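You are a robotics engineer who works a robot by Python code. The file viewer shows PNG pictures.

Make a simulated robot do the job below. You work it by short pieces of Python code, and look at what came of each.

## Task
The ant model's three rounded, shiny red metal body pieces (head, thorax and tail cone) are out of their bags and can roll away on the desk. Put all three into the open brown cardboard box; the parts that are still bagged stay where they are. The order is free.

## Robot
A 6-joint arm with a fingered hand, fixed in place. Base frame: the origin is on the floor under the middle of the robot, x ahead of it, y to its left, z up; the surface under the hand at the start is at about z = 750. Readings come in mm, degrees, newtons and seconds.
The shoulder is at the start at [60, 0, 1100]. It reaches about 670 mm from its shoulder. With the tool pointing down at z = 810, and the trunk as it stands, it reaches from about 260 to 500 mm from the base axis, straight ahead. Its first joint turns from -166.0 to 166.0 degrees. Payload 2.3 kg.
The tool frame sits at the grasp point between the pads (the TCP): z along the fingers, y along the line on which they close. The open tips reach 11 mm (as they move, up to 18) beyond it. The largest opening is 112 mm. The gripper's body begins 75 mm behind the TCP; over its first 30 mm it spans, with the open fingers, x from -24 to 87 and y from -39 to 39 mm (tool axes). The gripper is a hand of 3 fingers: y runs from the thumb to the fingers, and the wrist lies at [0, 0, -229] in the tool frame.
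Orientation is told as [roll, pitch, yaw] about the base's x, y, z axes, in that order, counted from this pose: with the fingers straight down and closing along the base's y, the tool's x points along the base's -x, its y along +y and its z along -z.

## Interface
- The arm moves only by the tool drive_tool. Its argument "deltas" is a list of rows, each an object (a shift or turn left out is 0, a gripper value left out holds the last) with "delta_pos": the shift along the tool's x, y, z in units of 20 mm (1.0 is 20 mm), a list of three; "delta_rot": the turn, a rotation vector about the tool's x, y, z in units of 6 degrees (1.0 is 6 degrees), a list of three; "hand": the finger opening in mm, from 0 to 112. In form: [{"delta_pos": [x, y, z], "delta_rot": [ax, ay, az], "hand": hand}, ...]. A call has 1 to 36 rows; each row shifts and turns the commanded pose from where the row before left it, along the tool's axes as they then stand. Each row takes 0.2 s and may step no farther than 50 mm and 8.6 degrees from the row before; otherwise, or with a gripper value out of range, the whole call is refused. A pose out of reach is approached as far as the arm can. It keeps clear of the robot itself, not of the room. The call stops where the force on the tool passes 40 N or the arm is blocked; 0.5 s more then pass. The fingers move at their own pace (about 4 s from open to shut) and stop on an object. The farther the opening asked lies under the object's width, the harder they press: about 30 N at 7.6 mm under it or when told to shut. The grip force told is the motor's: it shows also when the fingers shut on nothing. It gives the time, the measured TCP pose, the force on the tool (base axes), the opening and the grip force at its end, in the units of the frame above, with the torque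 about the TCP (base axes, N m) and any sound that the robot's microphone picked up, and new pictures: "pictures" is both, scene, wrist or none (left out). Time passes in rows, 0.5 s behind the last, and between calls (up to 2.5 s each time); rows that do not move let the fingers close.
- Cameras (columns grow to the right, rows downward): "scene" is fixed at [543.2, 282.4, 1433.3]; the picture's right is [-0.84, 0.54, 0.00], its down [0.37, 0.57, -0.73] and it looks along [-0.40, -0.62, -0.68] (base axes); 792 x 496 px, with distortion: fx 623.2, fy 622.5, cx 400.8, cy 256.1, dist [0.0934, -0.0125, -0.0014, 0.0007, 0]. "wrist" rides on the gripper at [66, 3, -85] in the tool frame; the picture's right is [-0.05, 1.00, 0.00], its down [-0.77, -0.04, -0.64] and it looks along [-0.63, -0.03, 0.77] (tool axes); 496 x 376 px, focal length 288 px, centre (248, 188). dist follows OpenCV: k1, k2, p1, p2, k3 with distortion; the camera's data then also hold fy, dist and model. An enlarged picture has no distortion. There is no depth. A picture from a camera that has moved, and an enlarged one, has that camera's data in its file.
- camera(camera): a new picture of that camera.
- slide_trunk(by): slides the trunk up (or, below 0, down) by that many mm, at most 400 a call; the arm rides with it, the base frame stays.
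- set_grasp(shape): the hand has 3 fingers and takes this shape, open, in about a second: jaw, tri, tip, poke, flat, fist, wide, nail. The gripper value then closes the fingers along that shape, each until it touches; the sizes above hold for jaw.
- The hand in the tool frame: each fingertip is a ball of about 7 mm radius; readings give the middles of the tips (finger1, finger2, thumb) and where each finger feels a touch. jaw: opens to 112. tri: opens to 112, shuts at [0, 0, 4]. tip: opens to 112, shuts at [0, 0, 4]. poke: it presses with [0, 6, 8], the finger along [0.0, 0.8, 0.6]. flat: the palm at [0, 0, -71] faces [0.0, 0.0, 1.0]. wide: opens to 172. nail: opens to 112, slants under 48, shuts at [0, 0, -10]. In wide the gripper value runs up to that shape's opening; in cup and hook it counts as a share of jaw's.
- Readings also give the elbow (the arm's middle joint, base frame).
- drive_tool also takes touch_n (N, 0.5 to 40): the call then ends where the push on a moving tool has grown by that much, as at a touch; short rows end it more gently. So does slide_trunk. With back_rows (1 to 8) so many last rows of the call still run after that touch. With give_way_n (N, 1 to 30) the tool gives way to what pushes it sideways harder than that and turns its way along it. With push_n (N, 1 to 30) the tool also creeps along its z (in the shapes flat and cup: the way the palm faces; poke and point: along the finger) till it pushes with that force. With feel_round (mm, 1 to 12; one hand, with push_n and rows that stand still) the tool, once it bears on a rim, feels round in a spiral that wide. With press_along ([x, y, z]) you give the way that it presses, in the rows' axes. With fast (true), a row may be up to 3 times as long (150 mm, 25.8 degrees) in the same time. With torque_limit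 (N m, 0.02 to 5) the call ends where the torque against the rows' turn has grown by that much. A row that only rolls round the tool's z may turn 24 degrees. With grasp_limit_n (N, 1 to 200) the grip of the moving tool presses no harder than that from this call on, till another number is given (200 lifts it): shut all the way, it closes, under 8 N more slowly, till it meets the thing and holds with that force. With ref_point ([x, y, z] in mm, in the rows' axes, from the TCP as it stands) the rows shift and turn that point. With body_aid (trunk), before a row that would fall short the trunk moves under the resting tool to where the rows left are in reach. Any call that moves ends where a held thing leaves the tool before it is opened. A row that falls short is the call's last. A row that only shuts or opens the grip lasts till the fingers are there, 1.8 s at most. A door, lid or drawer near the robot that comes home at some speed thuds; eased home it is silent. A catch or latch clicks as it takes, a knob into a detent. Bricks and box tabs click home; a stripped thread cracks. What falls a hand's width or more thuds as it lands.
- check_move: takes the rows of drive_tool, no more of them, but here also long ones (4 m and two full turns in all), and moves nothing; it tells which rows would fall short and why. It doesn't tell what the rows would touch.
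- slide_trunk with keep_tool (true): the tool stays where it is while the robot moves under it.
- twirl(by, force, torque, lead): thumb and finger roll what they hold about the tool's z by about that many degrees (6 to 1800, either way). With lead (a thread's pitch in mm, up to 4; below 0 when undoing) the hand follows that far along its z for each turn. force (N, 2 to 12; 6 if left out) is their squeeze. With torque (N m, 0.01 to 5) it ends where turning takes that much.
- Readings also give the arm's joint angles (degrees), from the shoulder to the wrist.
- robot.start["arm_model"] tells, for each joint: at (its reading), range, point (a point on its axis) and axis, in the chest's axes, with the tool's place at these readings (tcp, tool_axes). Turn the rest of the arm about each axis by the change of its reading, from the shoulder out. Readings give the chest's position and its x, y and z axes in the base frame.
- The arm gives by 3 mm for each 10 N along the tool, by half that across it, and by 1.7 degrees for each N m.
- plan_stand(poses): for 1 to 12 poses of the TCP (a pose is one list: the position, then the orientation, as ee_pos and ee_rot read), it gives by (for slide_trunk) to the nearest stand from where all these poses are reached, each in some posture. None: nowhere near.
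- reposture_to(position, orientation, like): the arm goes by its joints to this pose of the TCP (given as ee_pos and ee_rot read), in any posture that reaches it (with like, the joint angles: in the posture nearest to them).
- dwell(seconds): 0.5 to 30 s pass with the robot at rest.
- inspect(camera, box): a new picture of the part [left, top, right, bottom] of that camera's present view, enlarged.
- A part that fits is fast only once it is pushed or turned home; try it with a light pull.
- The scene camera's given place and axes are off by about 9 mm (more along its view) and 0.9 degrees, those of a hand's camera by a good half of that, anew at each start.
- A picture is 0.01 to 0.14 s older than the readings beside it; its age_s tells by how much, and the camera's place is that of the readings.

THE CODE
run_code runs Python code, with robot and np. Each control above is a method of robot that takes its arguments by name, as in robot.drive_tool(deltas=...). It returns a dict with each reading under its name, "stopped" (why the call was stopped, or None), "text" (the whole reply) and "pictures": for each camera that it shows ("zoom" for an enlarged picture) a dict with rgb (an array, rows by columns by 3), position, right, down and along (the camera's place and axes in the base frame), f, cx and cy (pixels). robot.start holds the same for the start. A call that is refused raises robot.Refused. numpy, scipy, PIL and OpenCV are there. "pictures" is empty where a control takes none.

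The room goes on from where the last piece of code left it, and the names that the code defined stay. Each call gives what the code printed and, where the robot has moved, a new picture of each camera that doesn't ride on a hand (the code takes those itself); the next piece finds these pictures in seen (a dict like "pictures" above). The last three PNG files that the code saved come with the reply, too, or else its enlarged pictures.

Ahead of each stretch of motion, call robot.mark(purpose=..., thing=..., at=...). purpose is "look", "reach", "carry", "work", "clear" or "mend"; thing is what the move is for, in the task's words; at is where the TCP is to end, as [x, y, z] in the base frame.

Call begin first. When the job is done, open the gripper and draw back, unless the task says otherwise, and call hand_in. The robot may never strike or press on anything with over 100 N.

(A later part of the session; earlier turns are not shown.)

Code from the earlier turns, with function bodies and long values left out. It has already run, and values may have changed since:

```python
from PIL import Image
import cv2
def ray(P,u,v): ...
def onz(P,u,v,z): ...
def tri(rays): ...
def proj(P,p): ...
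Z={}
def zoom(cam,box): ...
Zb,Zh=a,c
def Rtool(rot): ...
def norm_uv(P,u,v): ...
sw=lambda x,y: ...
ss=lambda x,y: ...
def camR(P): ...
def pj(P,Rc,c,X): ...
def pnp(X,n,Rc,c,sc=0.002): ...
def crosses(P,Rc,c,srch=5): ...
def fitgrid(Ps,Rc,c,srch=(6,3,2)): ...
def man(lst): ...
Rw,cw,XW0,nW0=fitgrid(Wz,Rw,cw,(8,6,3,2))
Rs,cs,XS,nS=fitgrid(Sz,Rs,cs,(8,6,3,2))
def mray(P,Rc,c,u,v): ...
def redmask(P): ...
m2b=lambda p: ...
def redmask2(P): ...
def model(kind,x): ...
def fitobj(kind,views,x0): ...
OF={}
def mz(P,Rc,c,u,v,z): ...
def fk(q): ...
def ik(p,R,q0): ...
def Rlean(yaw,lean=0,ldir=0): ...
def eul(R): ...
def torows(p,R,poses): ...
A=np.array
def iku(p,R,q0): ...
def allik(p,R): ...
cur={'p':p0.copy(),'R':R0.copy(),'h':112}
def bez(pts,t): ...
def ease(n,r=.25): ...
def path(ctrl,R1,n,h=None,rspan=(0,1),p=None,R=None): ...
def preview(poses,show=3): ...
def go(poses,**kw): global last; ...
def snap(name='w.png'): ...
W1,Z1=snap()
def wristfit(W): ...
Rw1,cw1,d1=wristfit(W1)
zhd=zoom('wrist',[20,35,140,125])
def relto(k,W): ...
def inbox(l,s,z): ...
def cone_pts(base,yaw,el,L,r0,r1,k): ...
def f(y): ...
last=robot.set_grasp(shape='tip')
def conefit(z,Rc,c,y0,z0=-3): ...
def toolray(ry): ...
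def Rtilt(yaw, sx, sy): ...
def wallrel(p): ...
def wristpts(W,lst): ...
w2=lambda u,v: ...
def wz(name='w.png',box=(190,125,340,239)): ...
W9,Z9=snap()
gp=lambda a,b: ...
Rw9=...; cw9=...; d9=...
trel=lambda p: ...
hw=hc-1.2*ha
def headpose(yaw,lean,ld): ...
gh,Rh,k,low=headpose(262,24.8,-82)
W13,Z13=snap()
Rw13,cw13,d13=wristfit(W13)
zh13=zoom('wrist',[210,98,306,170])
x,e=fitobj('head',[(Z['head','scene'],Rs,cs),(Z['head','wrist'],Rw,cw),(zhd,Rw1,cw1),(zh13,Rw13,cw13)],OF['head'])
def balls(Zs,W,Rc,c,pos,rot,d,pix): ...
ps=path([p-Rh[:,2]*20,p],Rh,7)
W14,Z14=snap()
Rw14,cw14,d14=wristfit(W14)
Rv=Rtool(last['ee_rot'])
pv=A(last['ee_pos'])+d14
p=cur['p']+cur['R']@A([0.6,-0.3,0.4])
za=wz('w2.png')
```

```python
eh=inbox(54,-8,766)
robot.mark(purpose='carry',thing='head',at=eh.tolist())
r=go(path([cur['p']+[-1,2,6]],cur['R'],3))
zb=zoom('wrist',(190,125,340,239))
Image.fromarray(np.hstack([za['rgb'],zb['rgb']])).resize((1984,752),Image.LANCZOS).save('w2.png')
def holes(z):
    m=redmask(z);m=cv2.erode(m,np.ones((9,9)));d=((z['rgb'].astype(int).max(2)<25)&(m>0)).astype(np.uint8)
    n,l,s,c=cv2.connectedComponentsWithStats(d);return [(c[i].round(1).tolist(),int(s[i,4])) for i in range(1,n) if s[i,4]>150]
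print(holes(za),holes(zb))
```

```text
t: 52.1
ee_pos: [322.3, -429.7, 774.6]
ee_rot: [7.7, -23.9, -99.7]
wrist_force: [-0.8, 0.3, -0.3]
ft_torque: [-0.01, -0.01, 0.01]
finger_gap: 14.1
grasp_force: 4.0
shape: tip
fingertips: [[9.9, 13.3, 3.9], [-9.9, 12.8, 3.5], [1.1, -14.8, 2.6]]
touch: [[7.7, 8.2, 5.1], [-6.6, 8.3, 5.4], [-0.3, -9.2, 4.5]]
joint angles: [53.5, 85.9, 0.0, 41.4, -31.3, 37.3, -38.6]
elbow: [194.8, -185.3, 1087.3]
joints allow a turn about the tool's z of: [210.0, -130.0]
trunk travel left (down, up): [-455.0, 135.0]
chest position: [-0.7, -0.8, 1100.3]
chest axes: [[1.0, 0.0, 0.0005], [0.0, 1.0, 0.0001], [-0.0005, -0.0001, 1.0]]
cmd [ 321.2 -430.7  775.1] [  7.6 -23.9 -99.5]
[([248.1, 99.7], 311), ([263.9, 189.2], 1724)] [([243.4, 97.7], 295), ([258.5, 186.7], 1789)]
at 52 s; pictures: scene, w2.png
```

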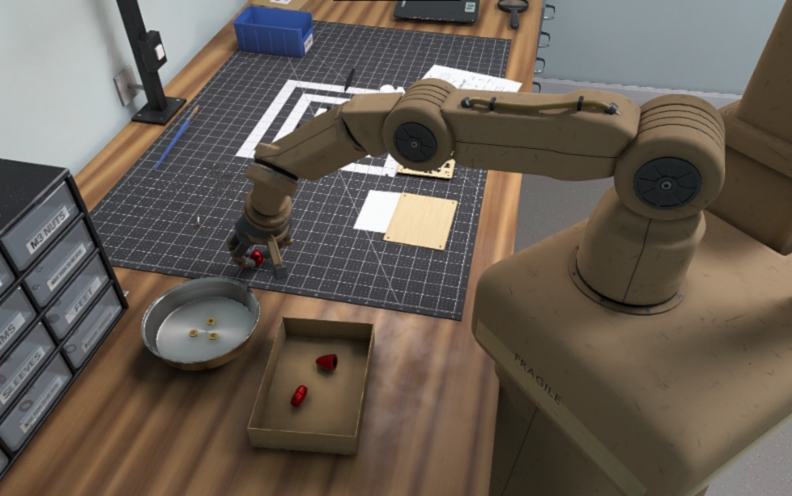

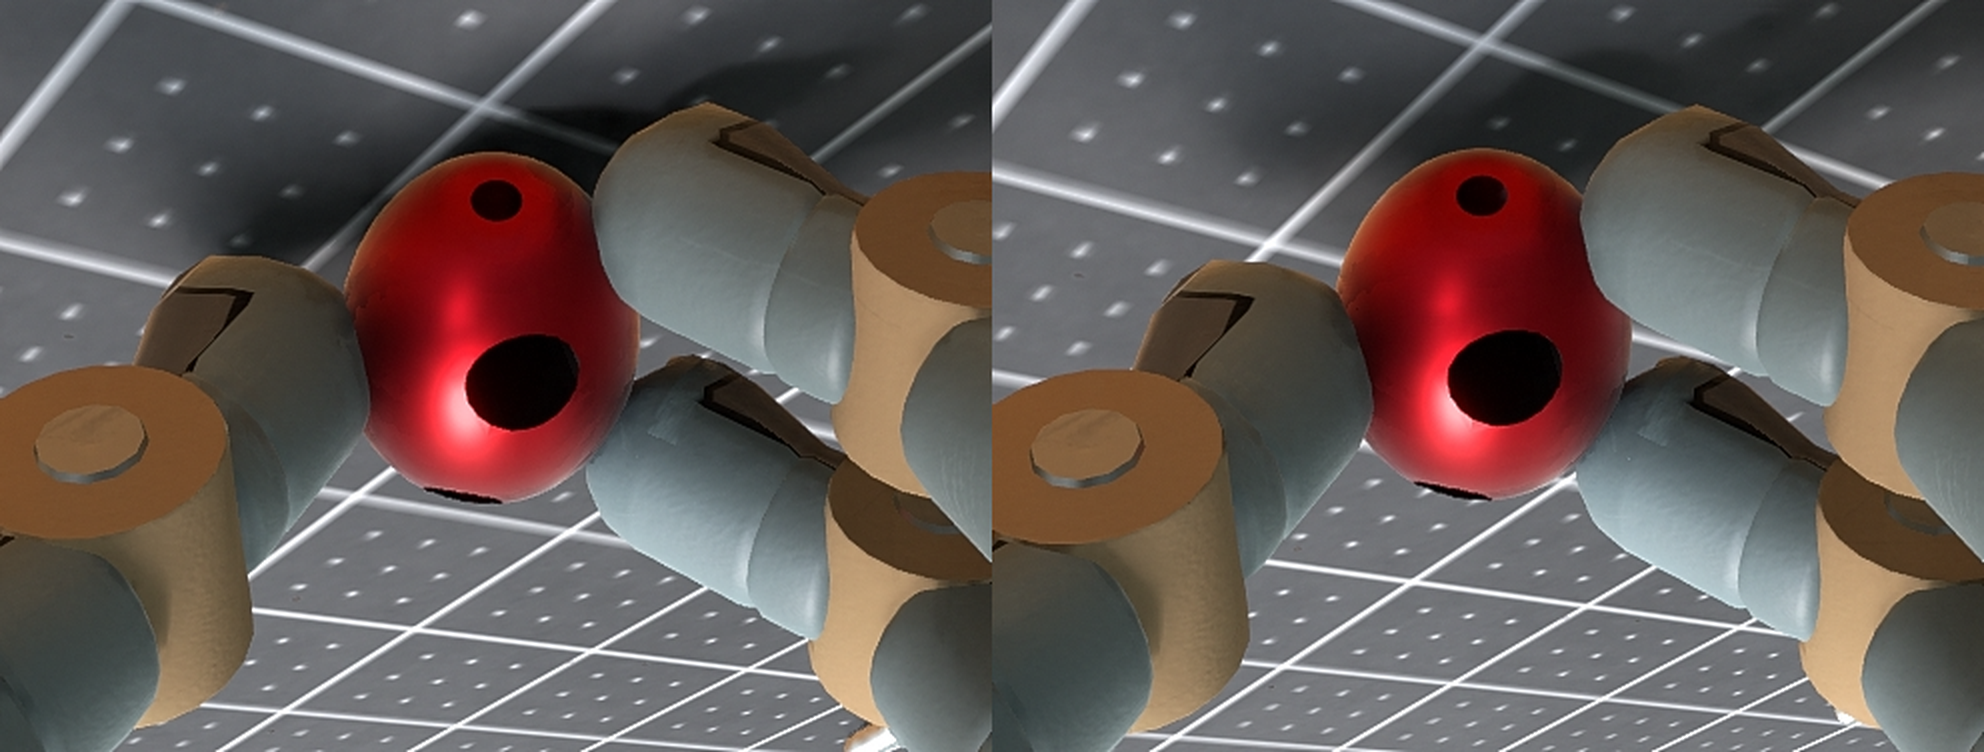

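```python
last=robot.dwell(seconds=0.5);print(last['text'])
zc_=zoom('wrist',(190,125,340,239));print(holes(zb),holes(zc_))
Rb=Rlean(232,3,-100)
eh=inbox(52,-8,766.6)+[0.5,0.4,0]
ps=path([cur['p']+[-5,25,85],eh+[0,0,100],eh],Rb,18,None,rspan=(.05,.8))
preview(ps,1)
```

```text
t: 52.6
ee_pos: [322.2, -429.6, 774.5]
ee_rot: [7.7, -23.9, -99.7]
wrist_force: [0.1, 0.0, 0.1]
mean force: [-0.12, -0.39, -0.35]
ft_torque: [-0.03, 0.0, 0.04]
finger_gap: 14.1
grasp_force: 3.5
shape: tip
fingertips: [[9.9, 13.3, 3.9], [-9.9, 12.8, 3.5], [1.1, -14.8, 2.6]]
touch: [[8.8, 7.9, 5.6], [-7.5, 8.5, 5.3], [0.6, -9.4, 4.6]]
joint angles: [53.5, 86.0, 0.0, 41.4, -31.3, 37.3, -38.6]
elbow: [194.8, -185.3, 1087.3]
trunk travel left (down, up): [-455.0, 135.0]
chest position: [-0.7, -0.8, 1100.3]
chest axes: [[1.0, 0.0, 0.0005], [0.0, 1.0, 0.0001], [-0.0005, -0.0001, 1.0]]
[([243.4, 97.7], 295), ([258.5, 186.7], 1789)] [([243.4, 97.7], 289), ([258.6, 186.7], 1787)]
0 [ 321.  -428.8  780.4] [  7.6 -23.9 -99.5] [ 53.5  82.9   0.   46.4 -31.9  35.  -36.8] 0.0
1 [ 321.  -423.2  790.1] [  7.6 -23.9 -99.5] [ 53.1  78.9   0.   52.4 -33.1  33.  -33.9] 0.0
2 [ 322.1 -411.9  802.3] [   7.5  -22.6 -101.2] [ 52.1  74.7   0.   57.6 -33.1  33.7 -31.5] 0.0
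3 [ 324.8 -393.7  814.6] [   7.4  -20.8 -103.6] [ 50.4  69.9   0.   63.5 -32.9  34.8 -27.9] 0.0
4 [ 328.6 -371.5  824.5] [   7.1  -18.7 -106.2] [ 48.3  65.7   0.   69.  -32.5  36.  -24. ] 0.0
5 [ 332.9 -348.2  831.6] [   6.8  -16.7 -108.8] [ 46.   62.3   0.   73.6 -31.6  37.3 -20.2] 0.0
6 [ 337.6 -324.5  836.3] [   6.3  -14.7 -111.4] [ 43.5  59.5   0.   77.4 -30.4  38.4 -16.5] 0.0
7 [ 342.5 -300.4  839.2] [   5.8  -12.7 -114. ] [ 41.   57.4   0.   80.7 -28.9  39.5 -13. ] 0.0
8 [ 347.6 -276.3  840.2] [   5.1  -10.8 -116.6] [ 38.4  55.7   0.   83.4 -27.   40.3  -9.5] 0.0
9 [ 352.7 -252.2  839.5] [   4.4   -8.8 -119.2] [ 35.8  54.6   0.   85.6 -24.9  40.8  -6.1] 0.0
10 [ 357.9 -228.2  836.8] [   3.6   -6.9 -121.8] [ 33.2  54.    0.   87.4 -22.4  40.9  -2.7] 0.0
11 [ 363.1 -204.6  831.9] [   2.7   -5.1 -124.4] [ 30.7  54.1   0.   88.8 -19.6  40.6   0.6] 0.0
12 [ 368.2 -181.7  824.2] [   1.8   -3.3 -127.1] [ 28.2  54.8   0.   89.7 -16.5  39.8   3.6] 0.0
13 [ 373.  -160.5  812.6] [   1.4   -2.6 -128. ] [ 25.2  56.3   0.   90.7 -15.   37.4   7.7] 0.0
14 [ 376.6 -144.6  797.7] [   1.4   -2.6 -128. ] [ 22.5  58.7   0.   90.8 -14.7  34.6  11.7] 0.0
15 [ 378.4 -136.8  783.2] [   1.4   -2.6 -128. ] [ 21.2  61.5   0.   89.9 -14.5  32.6  14. ] 0.0
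16 [ 379.  -134.4  772.3] [   1.4   -2.6 -128. ] [ 20.8  63.7   0.   88.8 -14.4  31.3  15. ] 0.0
17 [ 379.1 -134.1  766.6] [   1.4   -2.6 -128. ] [ 20.7  64.9   0.   88.1 -14.4  30.7  15.3] 0.0
max step 24.7 mm 3.4 deg; joint 6.0
every row is in reach
fingertips at the last pose, as now bent (base frame): [[396.0, -133.0, 762.0], [383.0, -149.0, 763.0], [367.0, -124.0, 763.0]]
at 53 s; pictures: scene, 167_zoom.png
```

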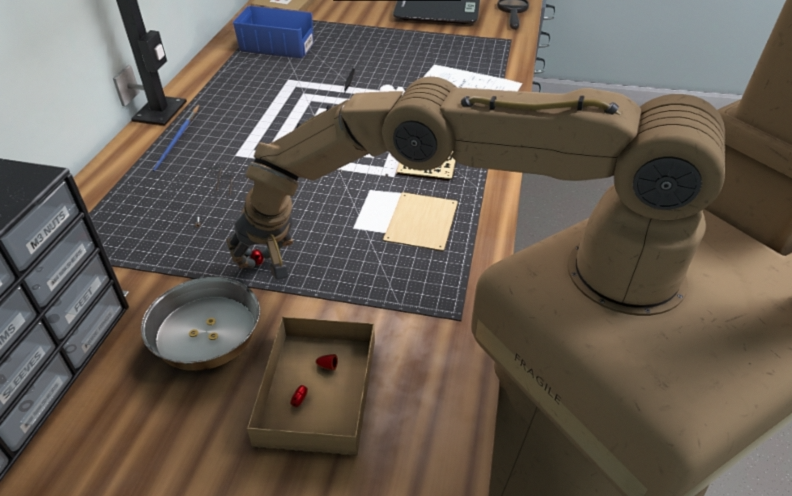

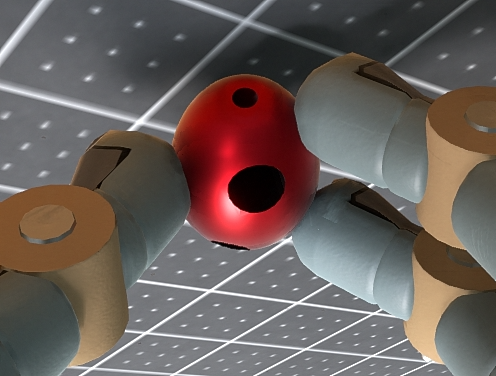

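```python
eh=inbox(53,-10,766.3)+[0.5,0.4,0]
ps=path([cur['p']+[-8,25,85],eh+[0,0,100],eh],Rb,20,None,rspan=(.05,.8))
robot.mark(purpose='carry',thing='head',at=eh.tolist())
r=go(ps)
W16,Z16=snap()
```

```text
t: 57.0
ee_pos: [379.2, -130.0, 765.9]
ee_rot: [1.3, -2.8, -128.3]
wrist_force: [-0.3, 0.1, 3.9]
ft_torque: [-0.01, 0.01, -0.03]
finger_gap: 15.2
grasp_force: 3.5
shape: tip
fingertips: [[9.8, 12.1, 3.3], [-9.9, 12.8, 3.5], [1.1, -14.8, 2.6]]
touch: [[6.5, 8.2, 3.8], [-7.2, 9.2, 4.3], [-0.6, -10.4, 4.0]]
joint angles: [20.5, 65.2, 0.0, 87.5, -14.3, 31.3, 15.4]
elbow: [266.7, -77.1, 1170.3]
joints allow a turn about the tool's z of: [150.0, -190.0]
trunk travel left (down, up): [-455.0, 135.0]
chest position: [-1.6, 0.9, 1100.4]
chest axes: [[1.0, 0.0, 0.0006], [0.0, 1.0, -0.0008], [-0.0006, 0.0008, 1.0]]
cmd [ 378.1 -132.   766.3] [   1.4   -2.6 -128. ]
at 57 s; pictures: scene, w.png
```

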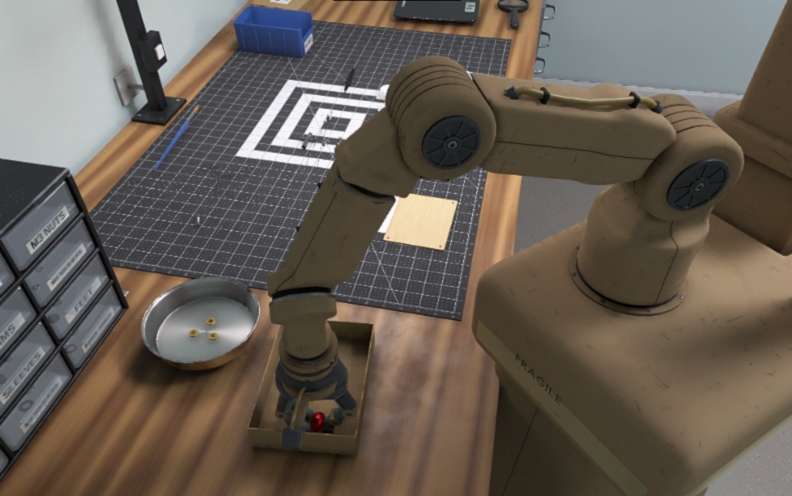

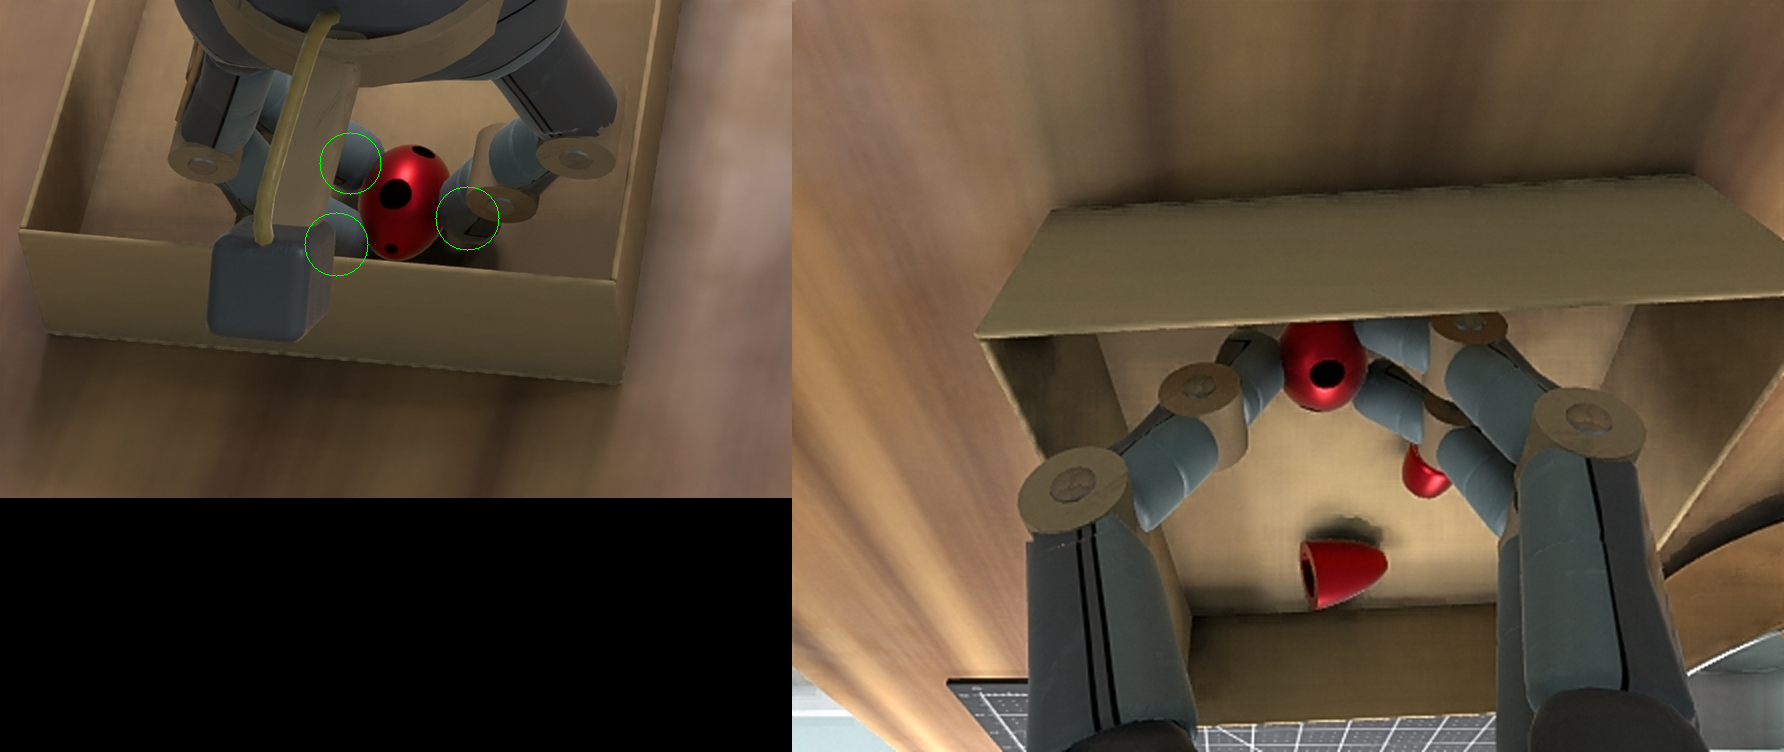

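```python
end=cur['p']+[-25,-45,150]
robot.mark(purpose='clear',thing='head',at=end.tolist())
r=go([(cur['p'],cur['R'],24)])
ps=path([cur['p']+[0,0,90],end],Rb,12,24)
ps=[(p,R,24 if p[2]<815 else 70) for p,R,h in ps]
r=go(ps)
zf=zoom('scene',[200,300,440,460]);zf2=zoom('scene',[360,50,540,150])
Wf=robot.camera(camera='wrist')['pictures']['wrist']
o=np.zeros((996,792+992,3),np.uint8);o[:498,:792]=zf['rgb'];o[498:,:792]=Zb['rgb'];o[:752,792:]=cv2.resize(Wf['rgb'],None,fx=2,fy=2,interpolation=cv2.INTER_CUBIC)
Image.fromarray(o).save('w.png')
```

```text
t: 59.7
ee_pos: [379.1, -130.3, 766.1]
ee_rot: [1.2, -2.6, -128.3]
wrist_force: [-0.3, -0.2, 1.1]
mean force: [-0.05, -0.18, 0.36]
ft_torque: [-0.02, -0.01, -0.02]
finger_gap: 23.6
grasp_force: 0.1
shape: tip
fingertips: [[9.8, 18.6, 5.0], [-10.2, 19.2, 4.0], [0.2, -20.5, 2.8]]
joint angles: [20.6, 65.1, 0.0, 87.8, -14.2, 31.2, 15.4]
elbow: [266.7, -77.1, 1170.3]
joints allow a turn about the tool's z of: [150.0, -190.0]
trunk travel left (down, up): [-455.0, 135.0]
chest position: [-1.1, 0.8, 1100.3]
chest axes: [[1.0, 0.0, 0.0002], [0.0, 1.0, -0.0007], [-0.0002, 0.0007, 1.0]]
cmd [ 378.1 -132.   766.3] [   1.4   -2.6 -128. ]
t: 62.5
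ee_pos: [353.7, -176.1, 916.3]
ee_rot: [1.2, -2.6, -128.3]
wrist_force: [-0.3, 0.5, -1.3]
ft_torque: [0.0, -0.03, 0.01]
finger_gap: 68.3
grasp_force: 0.0
shape: tip
fingertips: [[10.5, 40.8, 3.6], [-10.6, 41.8, 5.0], [0.2, -41.7, 3.7]]
joint angles: [29.1, 37.4, 0.0, 94.9, -18.3, 54.8, -2.8]
elbow: [202.7, -77.4, 1267.5]
joints allow a turn about the tool's z of: [170.0, -170.0]
trunk travel left (down, up): [-455.0, 135.0]
chest position: [-1.3, 0.7, 1100.3]
chest axes: [[1.0, 0.0, 0.0004], [0.0, 1.0, -0.0006], [-0.0004, 0.0006, 1.0]]
cmd [ 353.1 -177.   916.3] [   1.4   -2.6 -128. ]
at 62 s; pictures: scene, w.png
```

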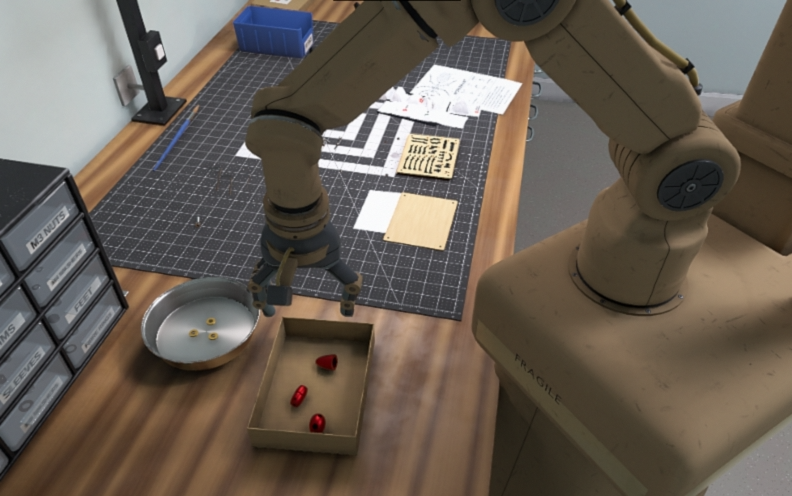

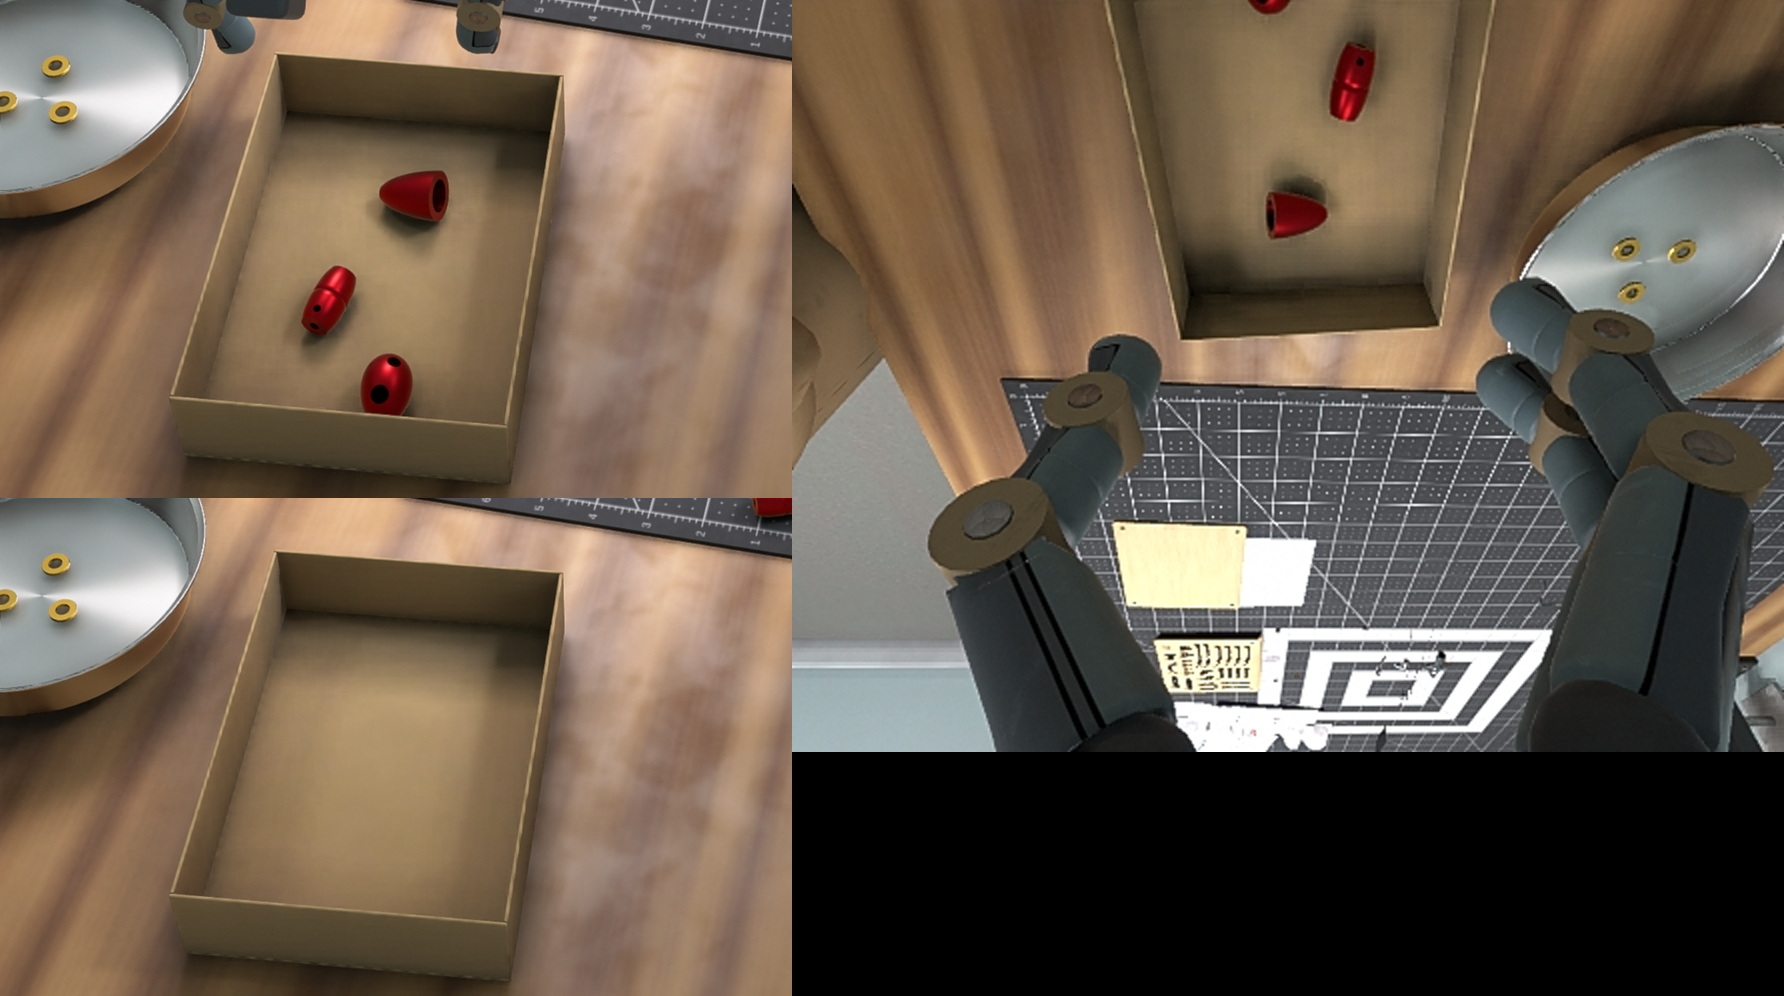

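Request:
hand_in()

```text
Handed in.
```

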